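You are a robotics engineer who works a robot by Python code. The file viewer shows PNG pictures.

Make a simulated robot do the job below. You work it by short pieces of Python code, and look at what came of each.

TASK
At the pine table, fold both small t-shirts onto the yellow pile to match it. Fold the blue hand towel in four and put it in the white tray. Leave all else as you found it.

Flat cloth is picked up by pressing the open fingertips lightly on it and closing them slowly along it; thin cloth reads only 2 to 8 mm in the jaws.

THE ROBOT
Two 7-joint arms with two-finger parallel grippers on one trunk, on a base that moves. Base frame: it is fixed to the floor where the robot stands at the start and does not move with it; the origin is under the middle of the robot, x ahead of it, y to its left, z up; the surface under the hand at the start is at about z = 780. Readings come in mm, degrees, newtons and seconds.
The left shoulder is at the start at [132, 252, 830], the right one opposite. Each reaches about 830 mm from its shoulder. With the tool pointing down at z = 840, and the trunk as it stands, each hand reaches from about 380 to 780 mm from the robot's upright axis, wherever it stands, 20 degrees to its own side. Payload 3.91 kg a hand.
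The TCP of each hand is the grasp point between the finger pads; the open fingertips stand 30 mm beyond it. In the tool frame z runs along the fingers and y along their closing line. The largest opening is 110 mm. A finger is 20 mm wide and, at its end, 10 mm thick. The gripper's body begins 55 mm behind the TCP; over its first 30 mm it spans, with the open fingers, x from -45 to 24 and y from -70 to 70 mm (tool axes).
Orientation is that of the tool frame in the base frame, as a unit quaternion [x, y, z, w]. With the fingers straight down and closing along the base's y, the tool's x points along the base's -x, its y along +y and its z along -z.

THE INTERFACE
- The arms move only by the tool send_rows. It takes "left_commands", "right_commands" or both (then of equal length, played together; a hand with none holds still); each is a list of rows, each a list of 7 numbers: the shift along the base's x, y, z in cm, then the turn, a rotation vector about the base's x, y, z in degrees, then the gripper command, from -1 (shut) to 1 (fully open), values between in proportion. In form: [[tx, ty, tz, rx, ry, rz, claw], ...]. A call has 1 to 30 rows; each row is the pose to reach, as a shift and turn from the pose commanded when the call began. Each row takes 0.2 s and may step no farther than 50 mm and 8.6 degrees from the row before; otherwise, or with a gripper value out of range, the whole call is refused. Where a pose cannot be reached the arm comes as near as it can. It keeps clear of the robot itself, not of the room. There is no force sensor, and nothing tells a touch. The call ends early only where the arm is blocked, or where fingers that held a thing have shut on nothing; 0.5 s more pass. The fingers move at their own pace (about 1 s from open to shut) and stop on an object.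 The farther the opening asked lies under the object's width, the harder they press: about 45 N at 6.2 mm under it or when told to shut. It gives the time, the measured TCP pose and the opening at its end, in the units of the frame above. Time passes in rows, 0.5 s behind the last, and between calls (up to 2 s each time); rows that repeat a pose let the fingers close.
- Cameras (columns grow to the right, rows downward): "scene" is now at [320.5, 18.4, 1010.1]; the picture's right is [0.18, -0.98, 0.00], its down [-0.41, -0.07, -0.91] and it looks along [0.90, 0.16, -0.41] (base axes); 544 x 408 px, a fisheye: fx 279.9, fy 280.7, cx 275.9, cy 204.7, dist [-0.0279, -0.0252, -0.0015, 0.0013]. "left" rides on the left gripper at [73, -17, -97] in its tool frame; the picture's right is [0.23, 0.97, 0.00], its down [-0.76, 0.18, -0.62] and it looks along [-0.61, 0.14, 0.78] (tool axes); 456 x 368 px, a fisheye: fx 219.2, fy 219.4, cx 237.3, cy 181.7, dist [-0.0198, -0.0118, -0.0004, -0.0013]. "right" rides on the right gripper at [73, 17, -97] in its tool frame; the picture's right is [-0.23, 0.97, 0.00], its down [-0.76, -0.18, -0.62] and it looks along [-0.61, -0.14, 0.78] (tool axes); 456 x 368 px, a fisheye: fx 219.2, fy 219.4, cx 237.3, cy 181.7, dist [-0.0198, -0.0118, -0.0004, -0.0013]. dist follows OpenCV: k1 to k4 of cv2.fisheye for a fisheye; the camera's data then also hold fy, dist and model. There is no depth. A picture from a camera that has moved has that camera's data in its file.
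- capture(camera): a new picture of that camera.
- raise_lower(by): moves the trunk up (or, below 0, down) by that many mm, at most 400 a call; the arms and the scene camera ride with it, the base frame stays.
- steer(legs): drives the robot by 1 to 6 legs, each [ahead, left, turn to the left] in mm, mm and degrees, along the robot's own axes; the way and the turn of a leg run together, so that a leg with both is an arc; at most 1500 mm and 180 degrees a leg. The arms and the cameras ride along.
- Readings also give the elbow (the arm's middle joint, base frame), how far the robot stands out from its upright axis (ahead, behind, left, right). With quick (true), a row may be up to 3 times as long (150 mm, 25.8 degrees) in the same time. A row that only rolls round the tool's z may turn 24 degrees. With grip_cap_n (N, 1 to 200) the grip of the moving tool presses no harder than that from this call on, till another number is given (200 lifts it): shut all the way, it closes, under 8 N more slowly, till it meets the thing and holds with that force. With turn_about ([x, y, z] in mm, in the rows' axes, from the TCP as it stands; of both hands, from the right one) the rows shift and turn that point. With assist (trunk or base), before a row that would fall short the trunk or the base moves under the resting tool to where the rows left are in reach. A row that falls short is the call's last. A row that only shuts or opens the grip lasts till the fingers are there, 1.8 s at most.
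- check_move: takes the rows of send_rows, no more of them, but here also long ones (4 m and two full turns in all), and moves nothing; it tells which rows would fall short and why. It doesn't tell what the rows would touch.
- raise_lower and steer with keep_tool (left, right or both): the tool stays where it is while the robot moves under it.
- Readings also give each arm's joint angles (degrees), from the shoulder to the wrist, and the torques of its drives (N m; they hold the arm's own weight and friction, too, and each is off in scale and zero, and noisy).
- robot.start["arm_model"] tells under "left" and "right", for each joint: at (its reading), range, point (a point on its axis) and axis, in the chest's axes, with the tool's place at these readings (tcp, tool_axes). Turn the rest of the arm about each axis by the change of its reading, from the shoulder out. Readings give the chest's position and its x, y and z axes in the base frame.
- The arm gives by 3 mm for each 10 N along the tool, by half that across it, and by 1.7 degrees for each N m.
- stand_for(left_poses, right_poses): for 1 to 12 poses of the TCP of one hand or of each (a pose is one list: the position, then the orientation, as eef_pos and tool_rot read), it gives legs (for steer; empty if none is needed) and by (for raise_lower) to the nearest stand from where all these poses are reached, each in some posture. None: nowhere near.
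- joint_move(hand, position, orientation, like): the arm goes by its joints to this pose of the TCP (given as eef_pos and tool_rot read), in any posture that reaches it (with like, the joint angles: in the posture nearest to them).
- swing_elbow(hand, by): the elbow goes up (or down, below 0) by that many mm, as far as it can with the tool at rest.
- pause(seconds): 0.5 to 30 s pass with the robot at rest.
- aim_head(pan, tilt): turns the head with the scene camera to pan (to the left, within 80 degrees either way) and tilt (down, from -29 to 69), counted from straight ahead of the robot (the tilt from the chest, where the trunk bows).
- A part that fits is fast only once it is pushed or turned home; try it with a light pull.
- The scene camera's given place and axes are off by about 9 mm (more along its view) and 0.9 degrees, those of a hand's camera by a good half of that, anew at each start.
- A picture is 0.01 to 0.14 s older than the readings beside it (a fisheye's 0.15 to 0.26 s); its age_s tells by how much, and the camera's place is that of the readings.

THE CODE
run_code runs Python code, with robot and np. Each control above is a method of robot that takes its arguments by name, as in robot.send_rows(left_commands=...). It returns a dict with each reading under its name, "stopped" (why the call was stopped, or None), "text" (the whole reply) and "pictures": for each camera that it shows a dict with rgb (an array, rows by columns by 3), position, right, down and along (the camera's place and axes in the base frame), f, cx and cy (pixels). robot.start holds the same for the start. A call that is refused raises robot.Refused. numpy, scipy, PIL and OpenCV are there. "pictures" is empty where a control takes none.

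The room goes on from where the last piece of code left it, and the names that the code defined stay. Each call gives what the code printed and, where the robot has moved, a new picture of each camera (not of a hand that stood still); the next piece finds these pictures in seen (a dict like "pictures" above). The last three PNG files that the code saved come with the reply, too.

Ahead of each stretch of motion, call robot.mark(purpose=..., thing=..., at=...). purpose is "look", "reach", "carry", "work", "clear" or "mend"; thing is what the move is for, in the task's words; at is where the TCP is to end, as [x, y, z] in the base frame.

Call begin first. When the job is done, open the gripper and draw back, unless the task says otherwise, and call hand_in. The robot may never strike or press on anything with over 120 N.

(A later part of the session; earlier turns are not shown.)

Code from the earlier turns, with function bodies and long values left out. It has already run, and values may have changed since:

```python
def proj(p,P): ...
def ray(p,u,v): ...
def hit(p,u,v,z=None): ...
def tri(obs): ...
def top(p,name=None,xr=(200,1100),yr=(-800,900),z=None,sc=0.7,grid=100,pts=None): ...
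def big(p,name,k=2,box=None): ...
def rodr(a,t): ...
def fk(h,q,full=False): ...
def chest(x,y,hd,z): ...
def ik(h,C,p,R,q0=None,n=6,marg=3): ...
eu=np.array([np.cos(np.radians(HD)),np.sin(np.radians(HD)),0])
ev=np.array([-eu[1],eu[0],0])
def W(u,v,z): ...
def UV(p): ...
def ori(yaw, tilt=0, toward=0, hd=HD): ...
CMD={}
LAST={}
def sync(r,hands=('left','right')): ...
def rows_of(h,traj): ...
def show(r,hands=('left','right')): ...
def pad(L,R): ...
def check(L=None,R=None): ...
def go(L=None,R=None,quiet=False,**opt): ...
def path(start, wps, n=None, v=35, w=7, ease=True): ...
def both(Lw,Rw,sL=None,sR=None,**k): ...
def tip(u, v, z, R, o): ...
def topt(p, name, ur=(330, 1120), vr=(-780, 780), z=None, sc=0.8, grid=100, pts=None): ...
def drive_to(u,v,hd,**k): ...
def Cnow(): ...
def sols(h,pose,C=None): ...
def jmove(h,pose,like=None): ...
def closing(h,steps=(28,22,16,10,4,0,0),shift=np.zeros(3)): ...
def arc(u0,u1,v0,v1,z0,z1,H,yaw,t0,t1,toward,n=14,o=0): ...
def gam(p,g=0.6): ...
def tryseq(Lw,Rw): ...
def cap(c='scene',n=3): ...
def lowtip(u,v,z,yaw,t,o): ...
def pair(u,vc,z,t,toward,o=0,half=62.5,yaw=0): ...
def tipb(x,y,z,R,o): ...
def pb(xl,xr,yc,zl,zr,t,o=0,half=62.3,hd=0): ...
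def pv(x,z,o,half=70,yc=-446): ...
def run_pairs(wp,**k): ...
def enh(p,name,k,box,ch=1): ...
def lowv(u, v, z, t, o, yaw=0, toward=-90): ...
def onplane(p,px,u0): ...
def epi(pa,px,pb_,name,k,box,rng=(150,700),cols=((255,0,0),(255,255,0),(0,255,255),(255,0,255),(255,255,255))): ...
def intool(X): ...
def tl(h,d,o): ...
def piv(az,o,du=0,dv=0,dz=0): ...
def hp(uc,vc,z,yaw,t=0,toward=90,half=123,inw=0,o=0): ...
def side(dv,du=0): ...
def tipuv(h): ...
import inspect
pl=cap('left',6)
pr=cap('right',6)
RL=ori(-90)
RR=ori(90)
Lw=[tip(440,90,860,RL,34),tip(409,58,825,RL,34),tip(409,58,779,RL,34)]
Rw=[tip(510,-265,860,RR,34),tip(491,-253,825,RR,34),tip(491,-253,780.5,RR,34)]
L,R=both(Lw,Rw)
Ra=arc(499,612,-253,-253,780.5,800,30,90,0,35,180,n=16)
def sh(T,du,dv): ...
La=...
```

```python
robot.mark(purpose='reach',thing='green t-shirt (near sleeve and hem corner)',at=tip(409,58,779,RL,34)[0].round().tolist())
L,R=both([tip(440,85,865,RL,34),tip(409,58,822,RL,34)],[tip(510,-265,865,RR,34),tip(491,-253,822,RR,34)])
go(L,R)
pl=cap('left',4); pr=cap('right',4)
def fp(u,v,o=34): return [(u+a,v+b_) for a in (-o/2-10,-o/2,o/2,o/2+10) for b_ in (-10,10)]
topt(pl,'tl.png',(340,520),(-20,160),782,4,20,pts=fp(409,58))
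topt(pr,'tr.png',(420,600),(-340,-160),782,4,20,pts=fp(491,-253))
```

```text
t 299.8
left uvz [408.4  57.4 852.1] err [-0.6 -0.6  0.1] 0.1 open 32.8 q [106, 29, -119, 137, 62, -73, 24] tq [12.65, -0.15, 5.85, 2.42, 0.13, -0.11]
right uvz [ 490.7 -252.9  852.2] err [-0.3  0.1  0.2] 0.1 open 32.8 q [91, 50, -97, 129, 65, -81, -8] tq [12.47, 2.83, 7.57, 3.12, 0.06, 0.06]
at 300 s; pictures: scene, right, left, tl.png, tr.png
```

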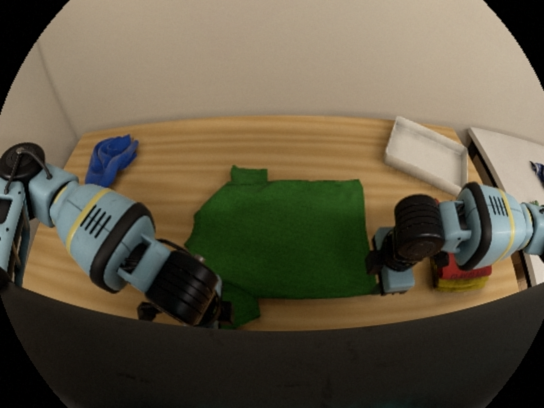

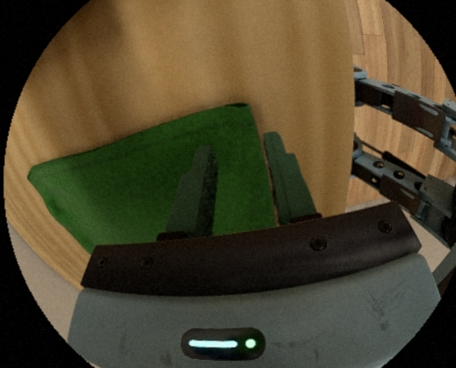

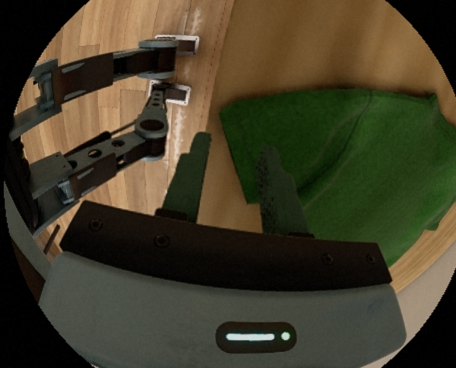

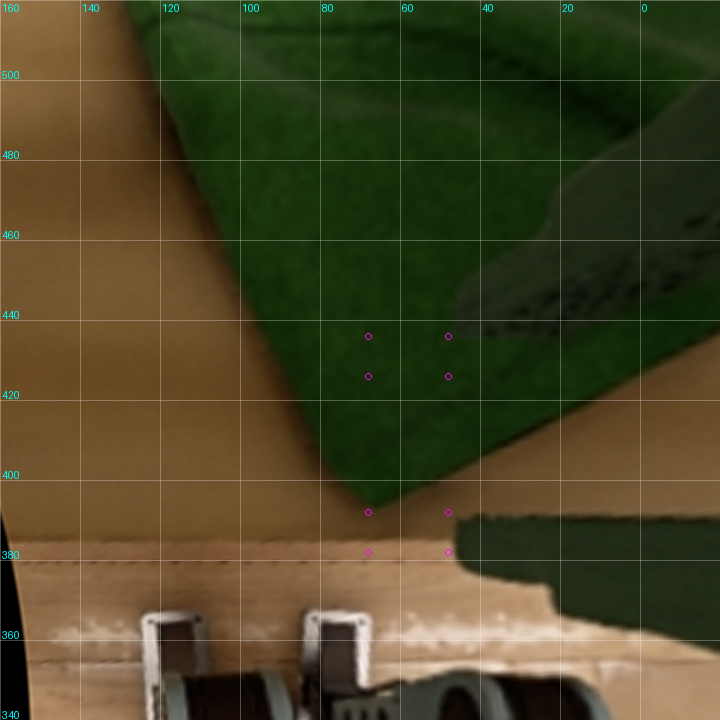

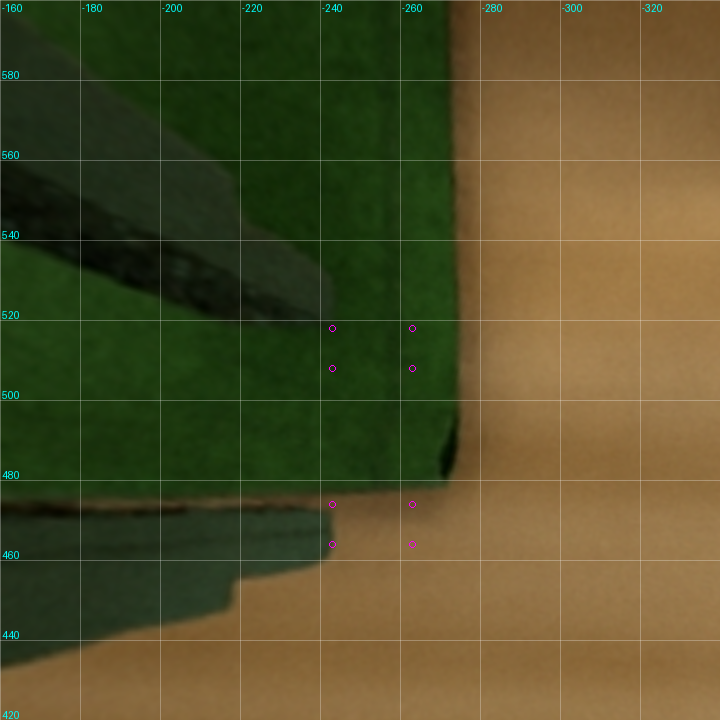

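```python
L,R=both([tip(411,62,779,RL,34)],[tip(492,-254,780.5,RR,34)],n=4)
CL,CR=dict(CMD)['left'],dict(CMD)['right']
def clos(pose,steps=(28,22,16,10,4,0,0),shift=np.zeros(3)):
    p,R_,o=pose; return [(p+shift*(1-s/o),R_,s) for s in steps]
L+=clos(L[-1],shift=8*eu); R+=clos(R[-1],shift=8*eu)
r=go(L,R)
```

```text
t 302.1
left uvz [417.1  61.7 812.3] err [-1.8 -0.5  3.3] 0.2 open 3.2 q [102, 29, -123, 132, 58, -69, 21] tq [12.17, 1.43, 3.97, 1.25, -0.38, -0.31]
right uvz [ 499.  -253.7  813.2] err [-1.   0.2  2.7] 0.5 open 3.6 q [87, 49, -99, 123, 61, -77, -11] tq [11.46, 2.96, 5.93, 1.06, -0.3, -0.03]
at 302 s; pictures: scene, right, left
```

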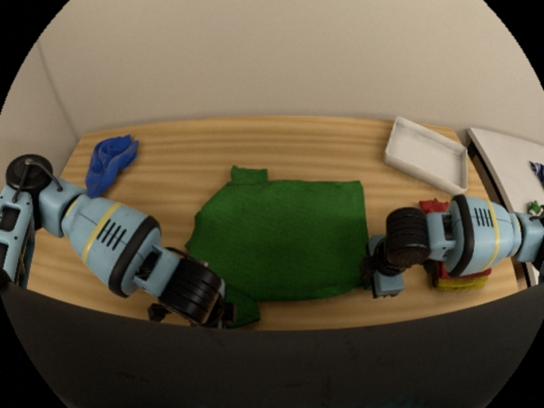

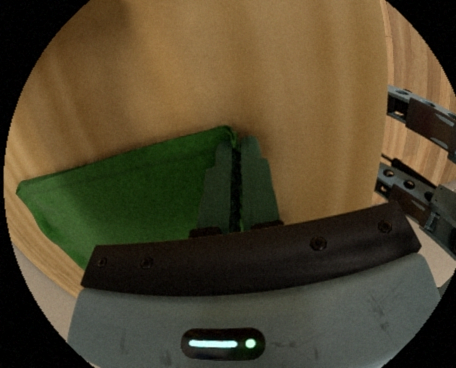

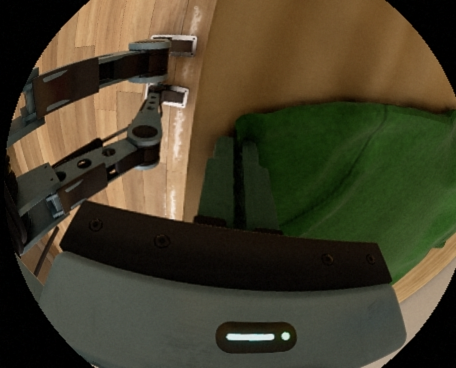

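```python
La=arc(419,682,62,62,779,803,95,-90,0,25,180,n=16); Ra=arc(500,594,-254,-254,780.5,801,28,90,0,35,180,n=16)
t=check(La,Ra)
if 'every row' in t:
    robot.mark(purpose='work',thing='green t-shirt (fold near side in)',at=La[-1][0].round().tolist())
    go(La,Ra)
    p=cap('scene',4); topt(p,'top.png',(380,900),(-350,250),785,2,50)
    pl=cap('left',4); pr=cap('right',4)
    topt(pl,'tl.png',(480,800),(-60,220),785,2.5,20)
    topt(pr,'tr.png',(480,800),(-340,-60),785,2.5,20)
```

```text
check: every row is in reach
t 305.8
left uvz [694.3  61.9 831.1] err [-0.3 -0.1  0.9] 0.4 open 3.2 q [99, 7, -107, 42, 110, -89, -57] tq [21.05, -0.74, 4.84, -1.25, 0.25, -0.44]
right uvz [ 611.3 -254.2  826.2] err [ 0.1 -0.2  0.6] 0.1 open 3.6 q [91, 27, -93, 68, 101, -98, -48] tq [19.09, 1.89, 7.86, 1.46, 0.29, -0.31]
at 306 s; pictures: scene, right, left, top.png, tl.png, tr.png
```

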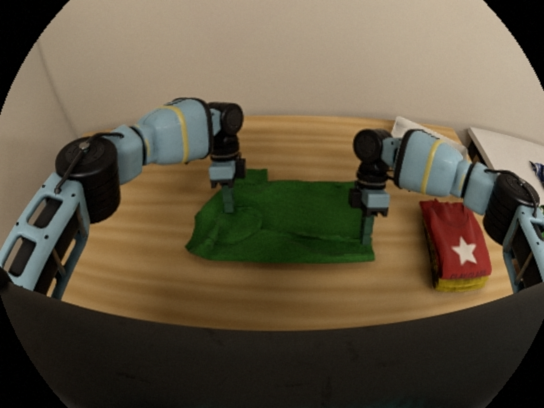

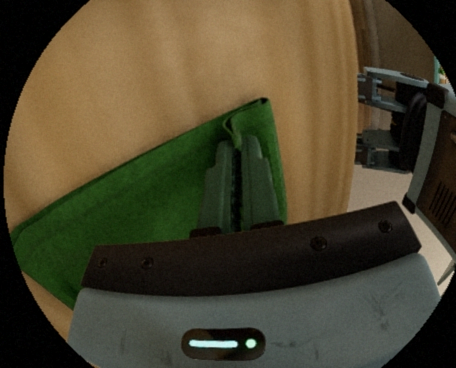

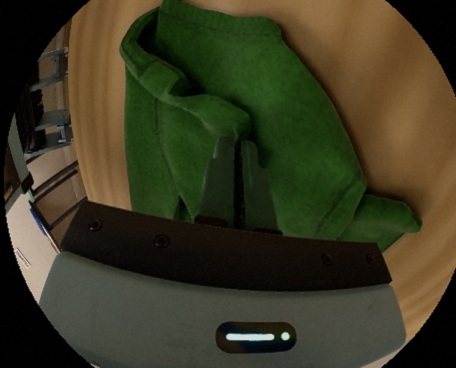

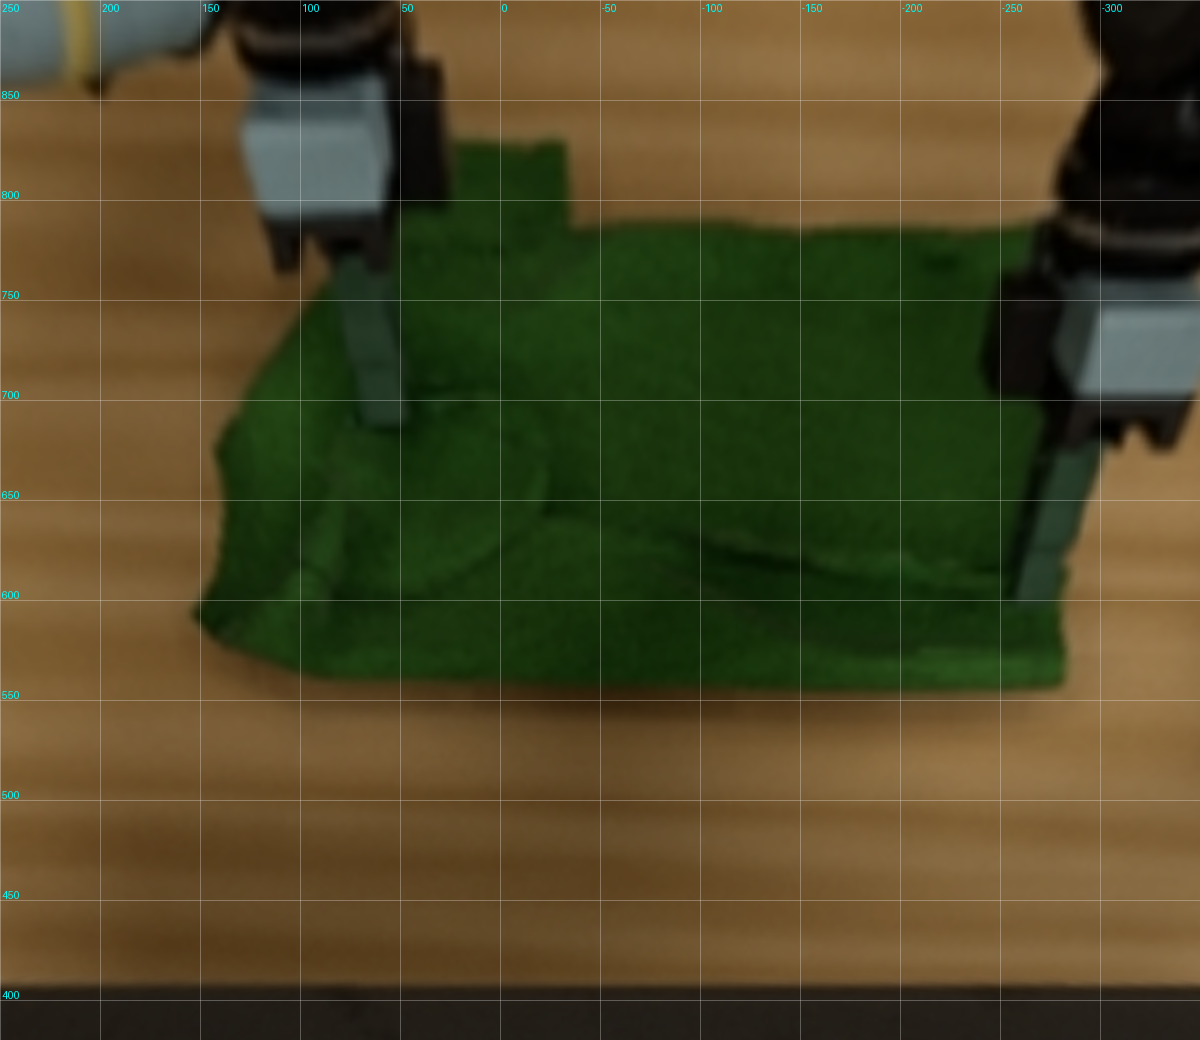

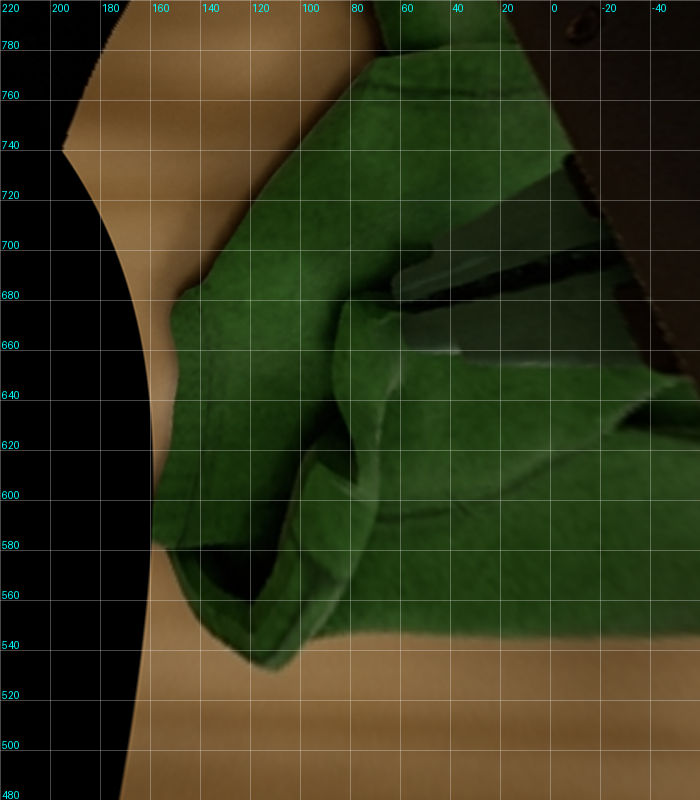

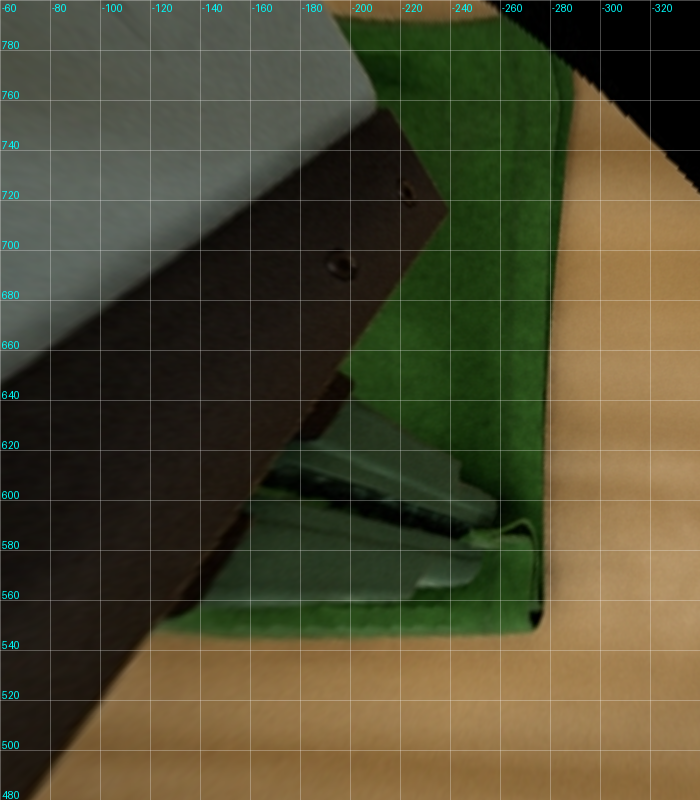

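```python
L0=path(CMD['left'],[tip(688,70,802,ori(-90,22,180),0)],n=2)
R0_=[CMD['right']]*2
Lw=[tip(690,70,802,ori(-90,21,180),22),tip(712,68,799,ori(-90,12,180),22),tip(738,66,800,ori(-90,0,180),22),tip(745,66,850,ori(-90,0,180),34)]
Rw=[tip(596,-254,801,ori(90,34,180),22),tip(618,-254,797,ori(90,24,180),22),tip(645,-254,797,ori(90,12,180),22),tip(665,-258,850,ori(90,0,180),34)]
L1=[Lw[0]]*3; R1=[Rw[0]]*3
L2,R2=both(Lw[1:],Rw[1:],sL=Lw[0],sR=Rw[0],v=18,w=6)
L=L0+L1+L2; R=R0_+R1+R2
t=check(L,R)
if 'every row' in t:
    robot.mark(purpose='clear',thing='green t-shirt (lay the near flap flat)',at=L[-1][0].round().tolist())
    go(L,R)
    p=cap('scene',4); topt(p,'top.png',(380,900),(-350,250),785,2,50)
    pl=cap('left',4); pr=cap('right',4)
    topt(pl,'tl.png',(500,900),(-60,220),785,2.5,20)
    big(pl,'l.png',2.5)
```

```text
check: every row is in reach
t 309.2
left uvz [745.1  65.7 880.3] err [ 0.2 -0.3  0.3] 0.2 open 34.4 q [109, 16, -109, 64, 97, -71, -42] tq [21.23, 0.12, 6.94, -1.37, 0.14, -0.21]
right uvz [ 665.4 -257.8  879.8] err [ 0.3  0.3 -0.2] 0.2 open 33.6 q [98, 38, -92, 93, 79, -80, -34] tq [18.15, 2.06, 9.11, 1.2, -0.08, 0.11]
at 309 s; pictures: scene, right, left, top.png, tl.png, l.png
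```

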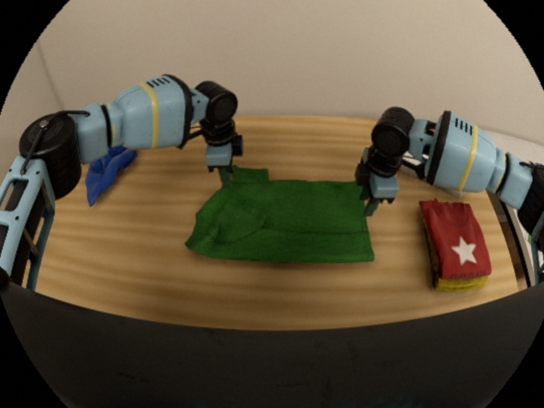

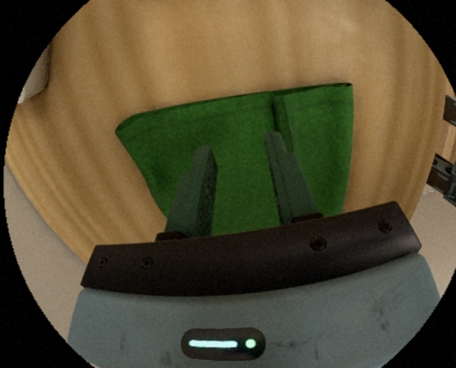

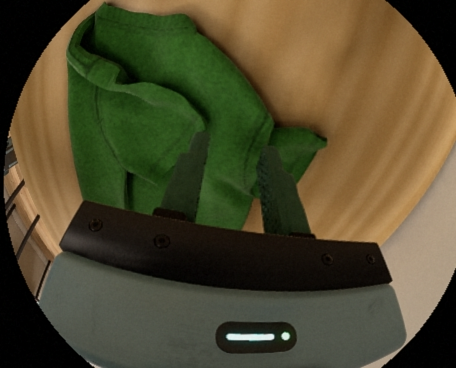

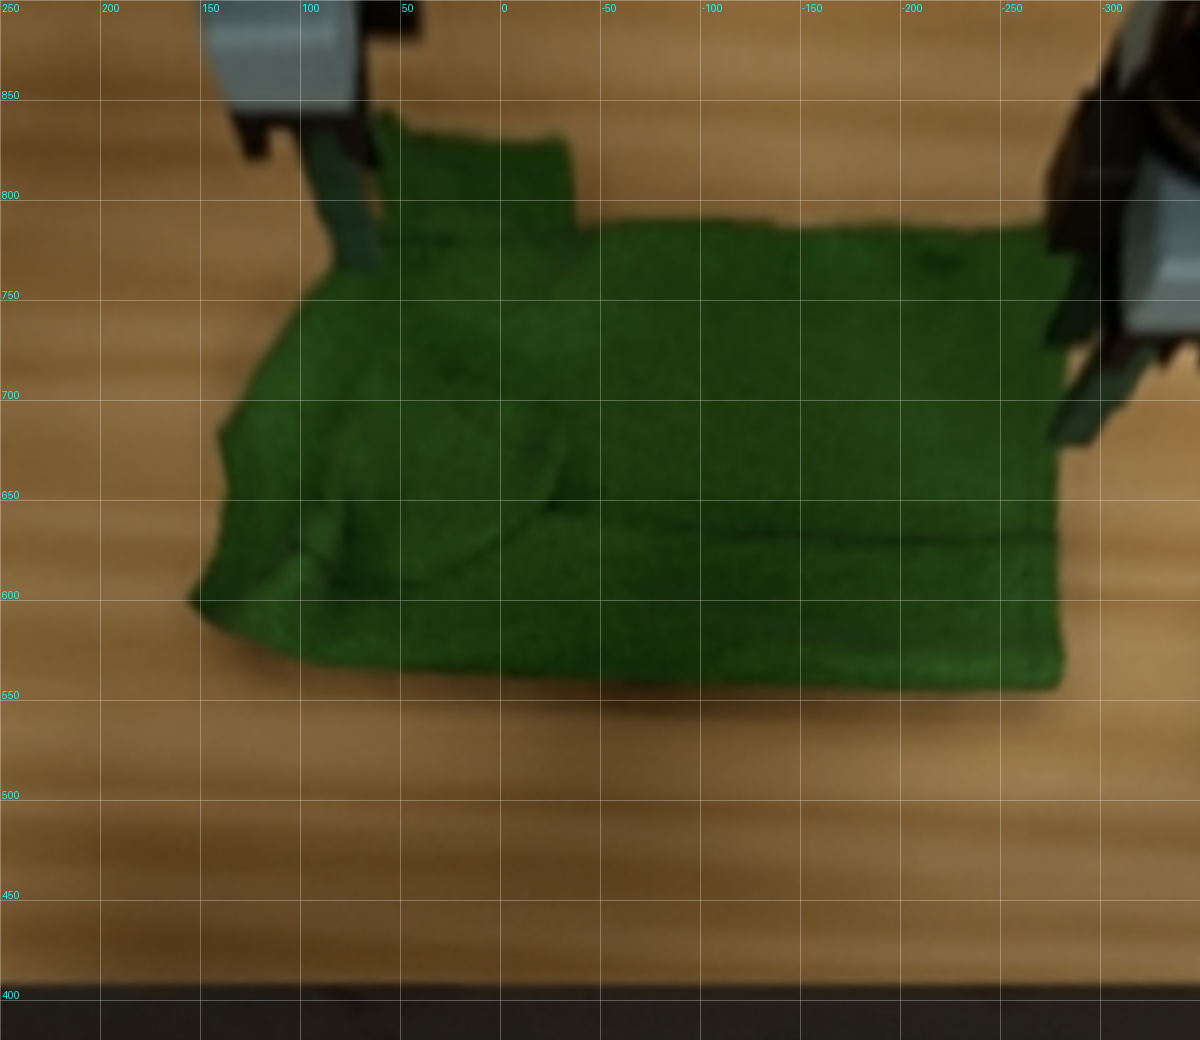

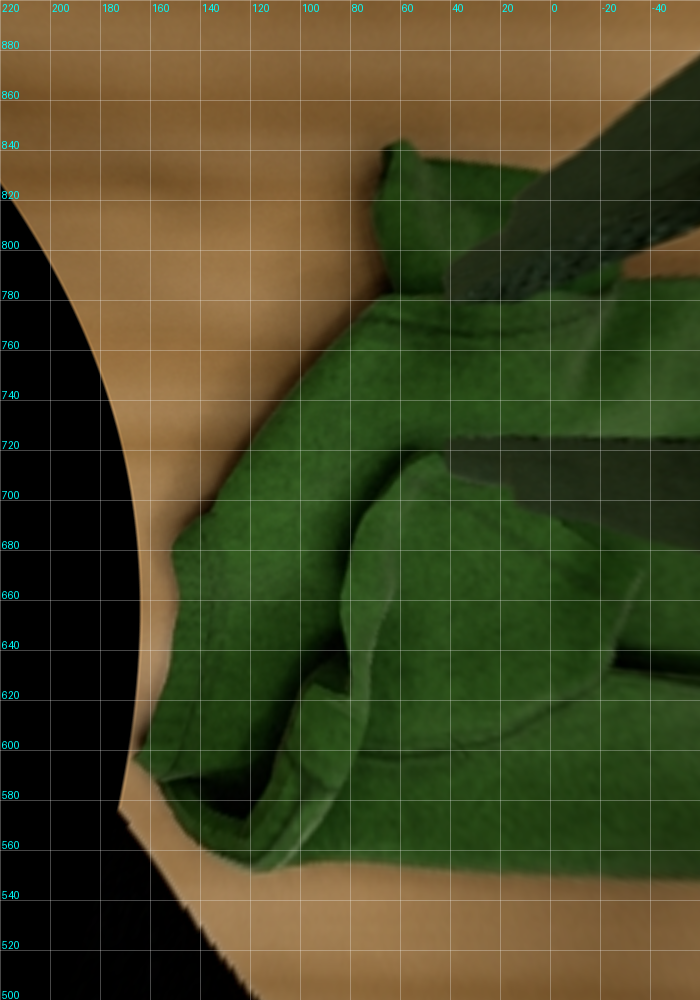

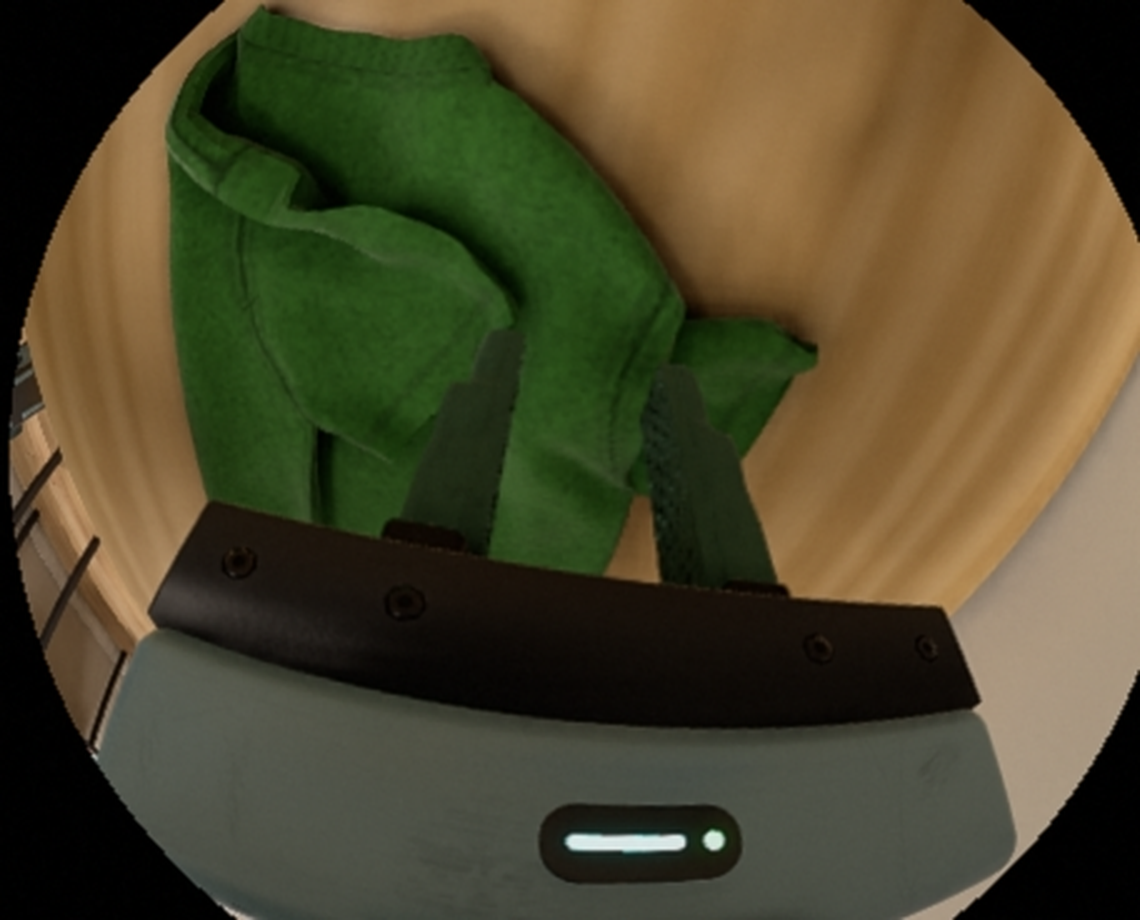

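```python
robot.mark(purpose='reach',thing='green t-shirt (far sleeve and hem corner)',at=tip(830,56,779,RL,34)[0].round().tolist())
drive_to(266,-75,5.5)
print(tipuv('left'),tipuv('right'))
pl=cap('left',4); pr=cap('right',4)
topt(pl,'tl.png',(700,920),(-60,180),783,4,20)
topt(pr,'tr.png',(700,880),(-340,-160),782,4,20)
big(pl,'l.png',2.5)
```

```text
stopped None base uv [267.3 -72.3] heading 5.7 t 311.0
[857.8  56.3 850.5] [ 779.8 -267.6  850.1]
at 311 s; pictures: scene, right, left, tl.png, tr.png, l.png
```

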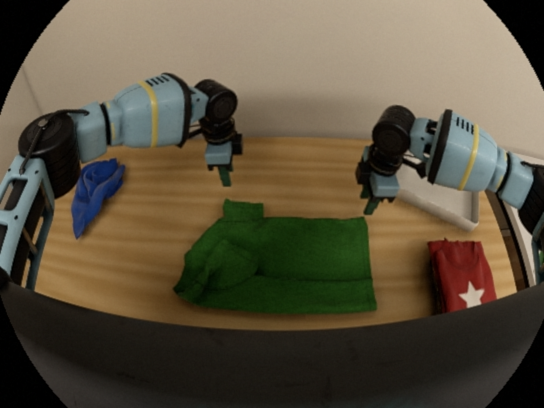

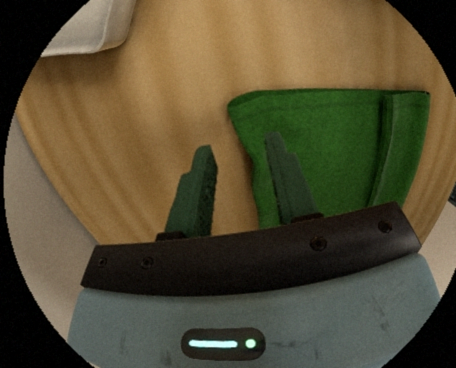

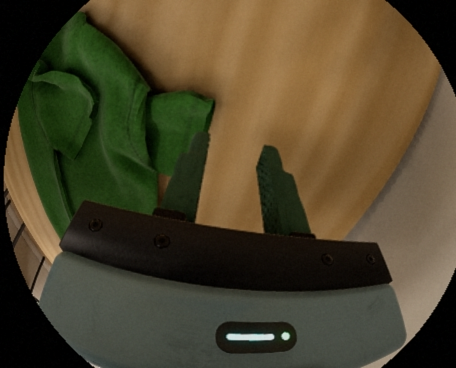

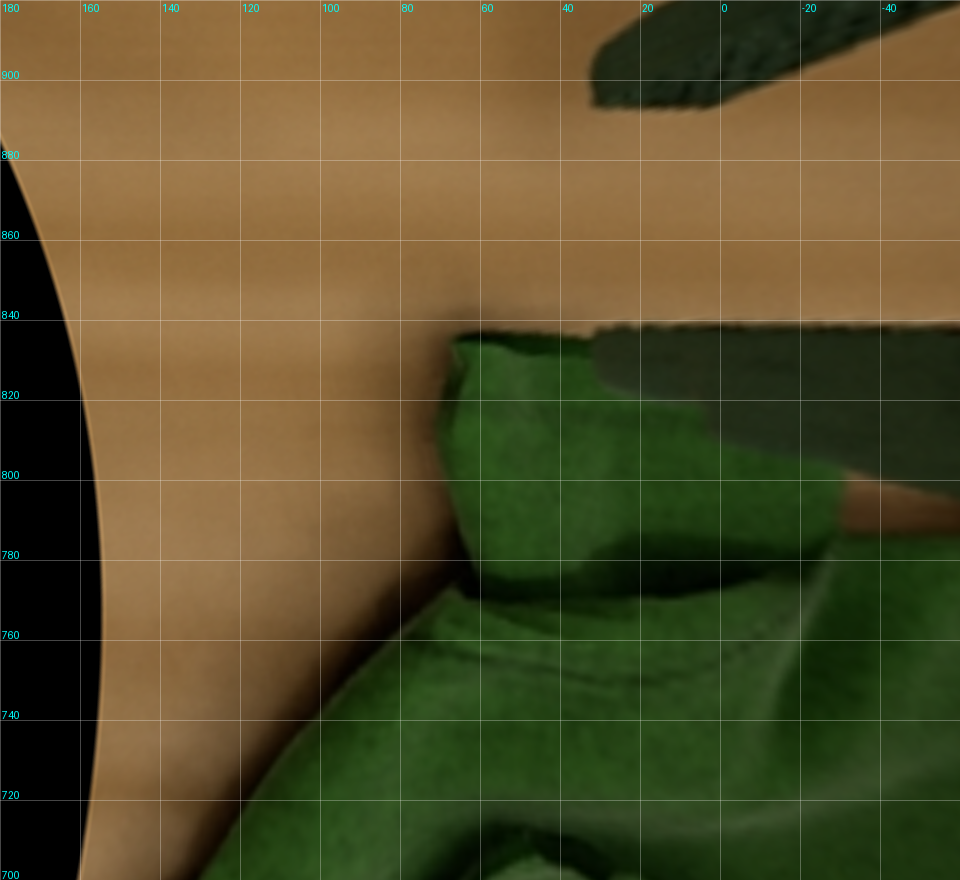

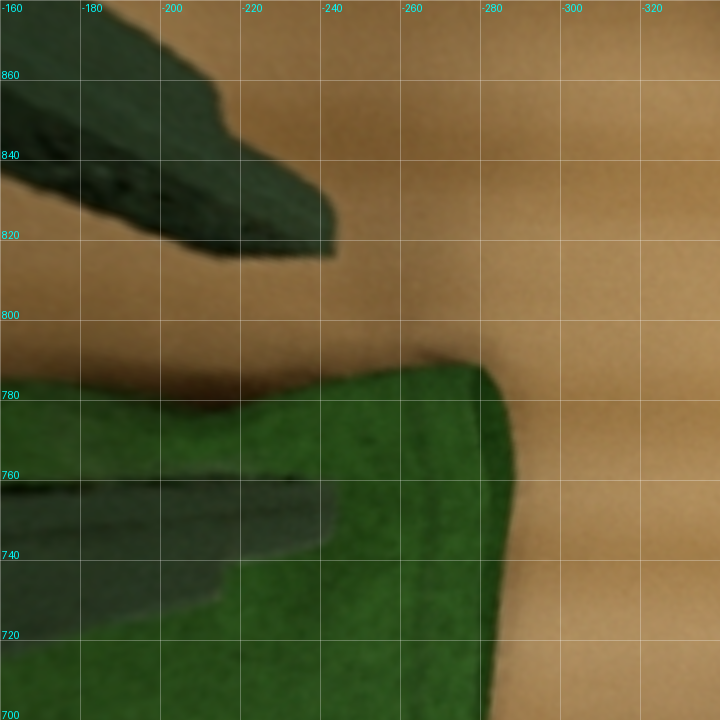

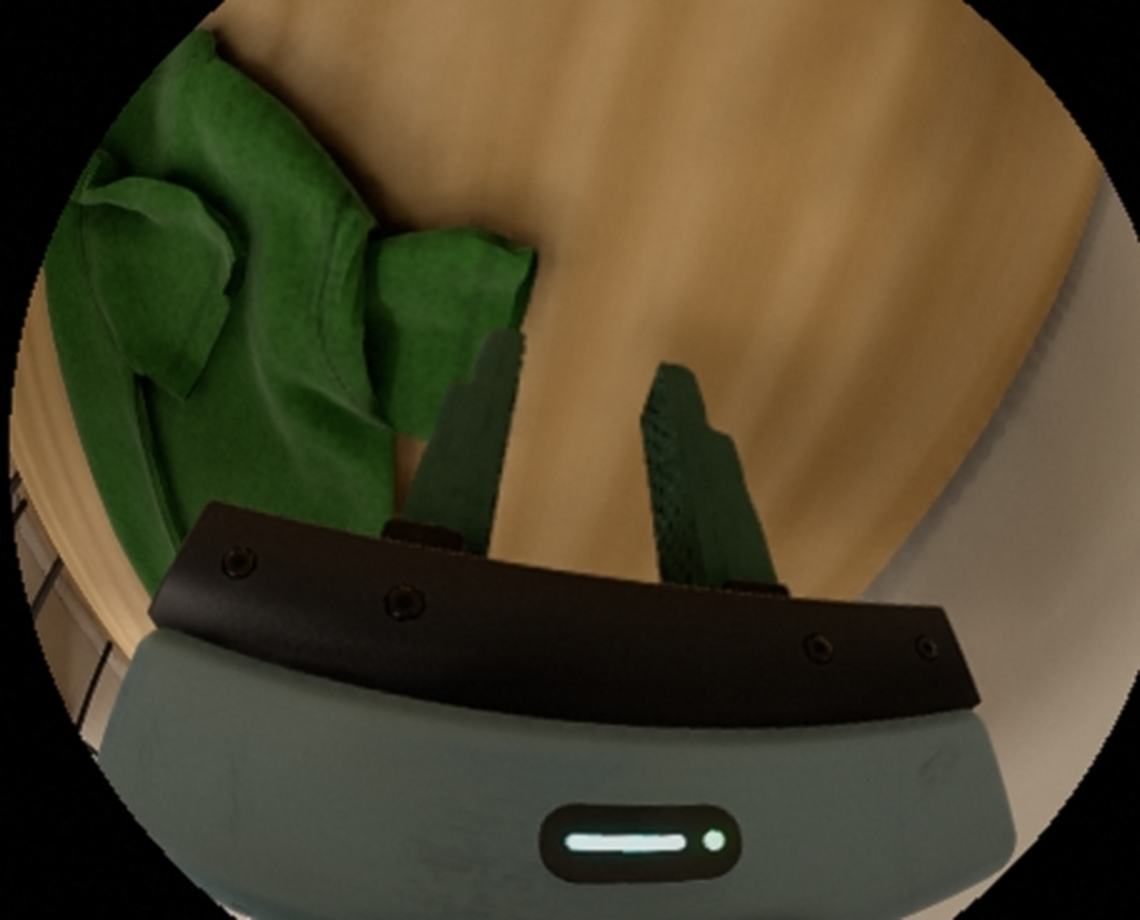

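```python
L,R=both([tip(829,52,815,RL,34),tip(825,52,779,RL,34)],[tip(777,-265,815,RR,34),tip(776,-265,780.5,RR,34)],v=22)
L+=clos(L[-1],shift=-6*eu); R+=clos(R[-1],shift=-8*eu)
r=go(L,R)
if r['left_opening']>1.5 and r['right_opening']>1.5:
    Lw=[tip(828,56,800,RL,0),tip(850,74,812,RL,0),tip(862,82,812,RL,0)]
    L=path(CMD['left'],Lw,v=12); t=check(L,None)
    if 'every row' in t:
        robot.mark(purpose='work',thing='green t-shirt (draw the tucked far sleeve out)',at=L[-1][0].round().tolist())
        go(L,None)
p=cap('scene',4); topt(p,'top.png',(480,950),(-350,250),785,2,50)
pl=cap('left',4); big(pl,'l.png',2.5)
```

```text
t 314.1
left uvz [821.2  51.1 813.7] err [ 2.3 -0.7  4.7] 0.1 open 2.4 q [104, 18, -112, 70, 92, -64, -37] tq [15.08, 0.72, 3.93, -0.19, 0.05, -0.12]
right uvz [ 768.9 -264.9  813.6] err [0.9 0.2 3.1] 0.5 open 2.4 q [91, 37, -94, 90, 74, -74, -33] tq [13.87, 2.7, 6.37, 1.62, 0.19, -0.18]
check: every row is in reach
t 316.1
left uvz [862.1  82.4 842.1] err [0.  0.4 0.1] 0.3 open 2.4 q [104, 18, -109, 62, 94, -68, -46] tq [21.4, 0.83, 6.62, -1.52, -0.18, -0.18]
at 316 s; pictures: scene, right, left, top.png, l.png
```

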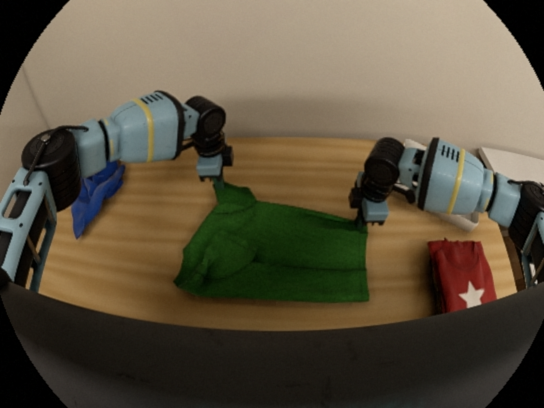

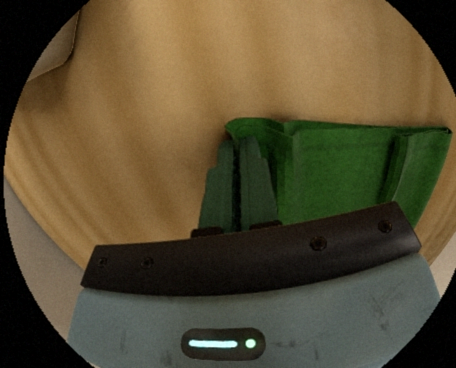

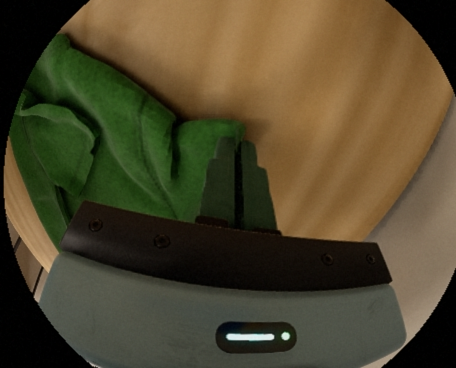

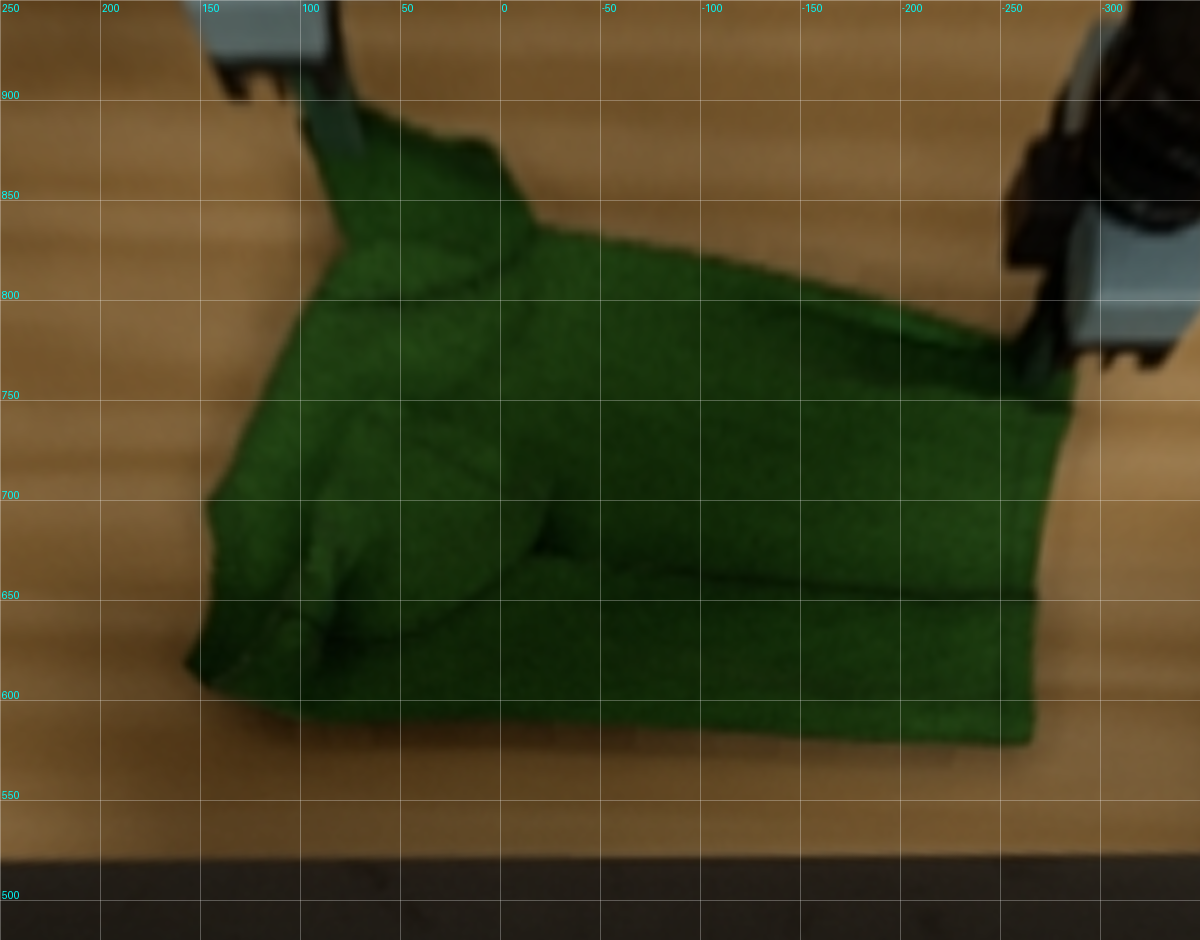

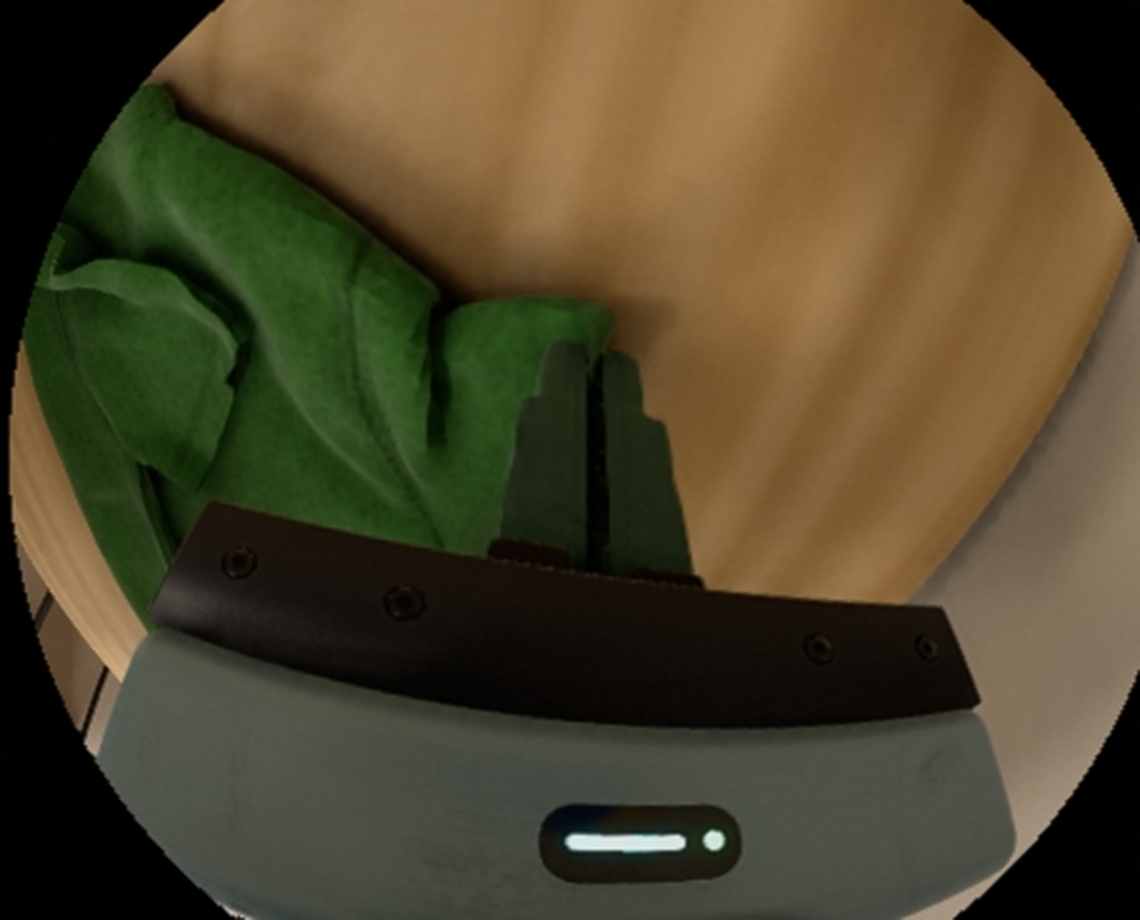

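```python
Lw=[tip(848,85,865,RL,0),tip(812,86,908,ori(-90,4,0),0),tip(772,86,922,ori(-90,10,0),0)]
Rw=[tip(778,-260,798,RR,0),tip(774,-254,818,ori(90,6,0),0),tip(760,-251,826,ori(90,14,0),0)]
L,R=both(Lw,Rw,v=22)
t=check(L,R)
if 'every row' in t:
    robot.mark(purpose='work',thing='green t-shirt (fold far side in)',at=tip(640,75,808,ori(-90,35,0),0)[0].round().tolist())
    go(L,R)
p=cap('scene',4); topt(p,'top.png',(480,950),(-350,250),785,2,50)
pl=cap('left',4); big(pl,'l.png',2.5); pr=cap('right',4); big(pr,'r.png',2.5)
```

```text
check: every row is in reach
t 318.9
left uvz [767.4  85.8 950.9] err [ 0.6 -0.1 -0.6] 0.2 open 2.4 q [121, 35, -111, 106, 84, -69, -18] tq [18.32, 0.33, 7.75, -0.79, -0.21, 0.0]
right uvz [ 753.7 -251.2  855.4] err [ 1.  -0.1  0.3] 0.5 open 2.4 q [95, 42, -95, 108, 60, -74, -18] tq [15.98, 1.55, 8.92, 1.38, -0.23, 0.07]
at 319 s; pictures: scene, right, left, top.png, l.png, r.png
```

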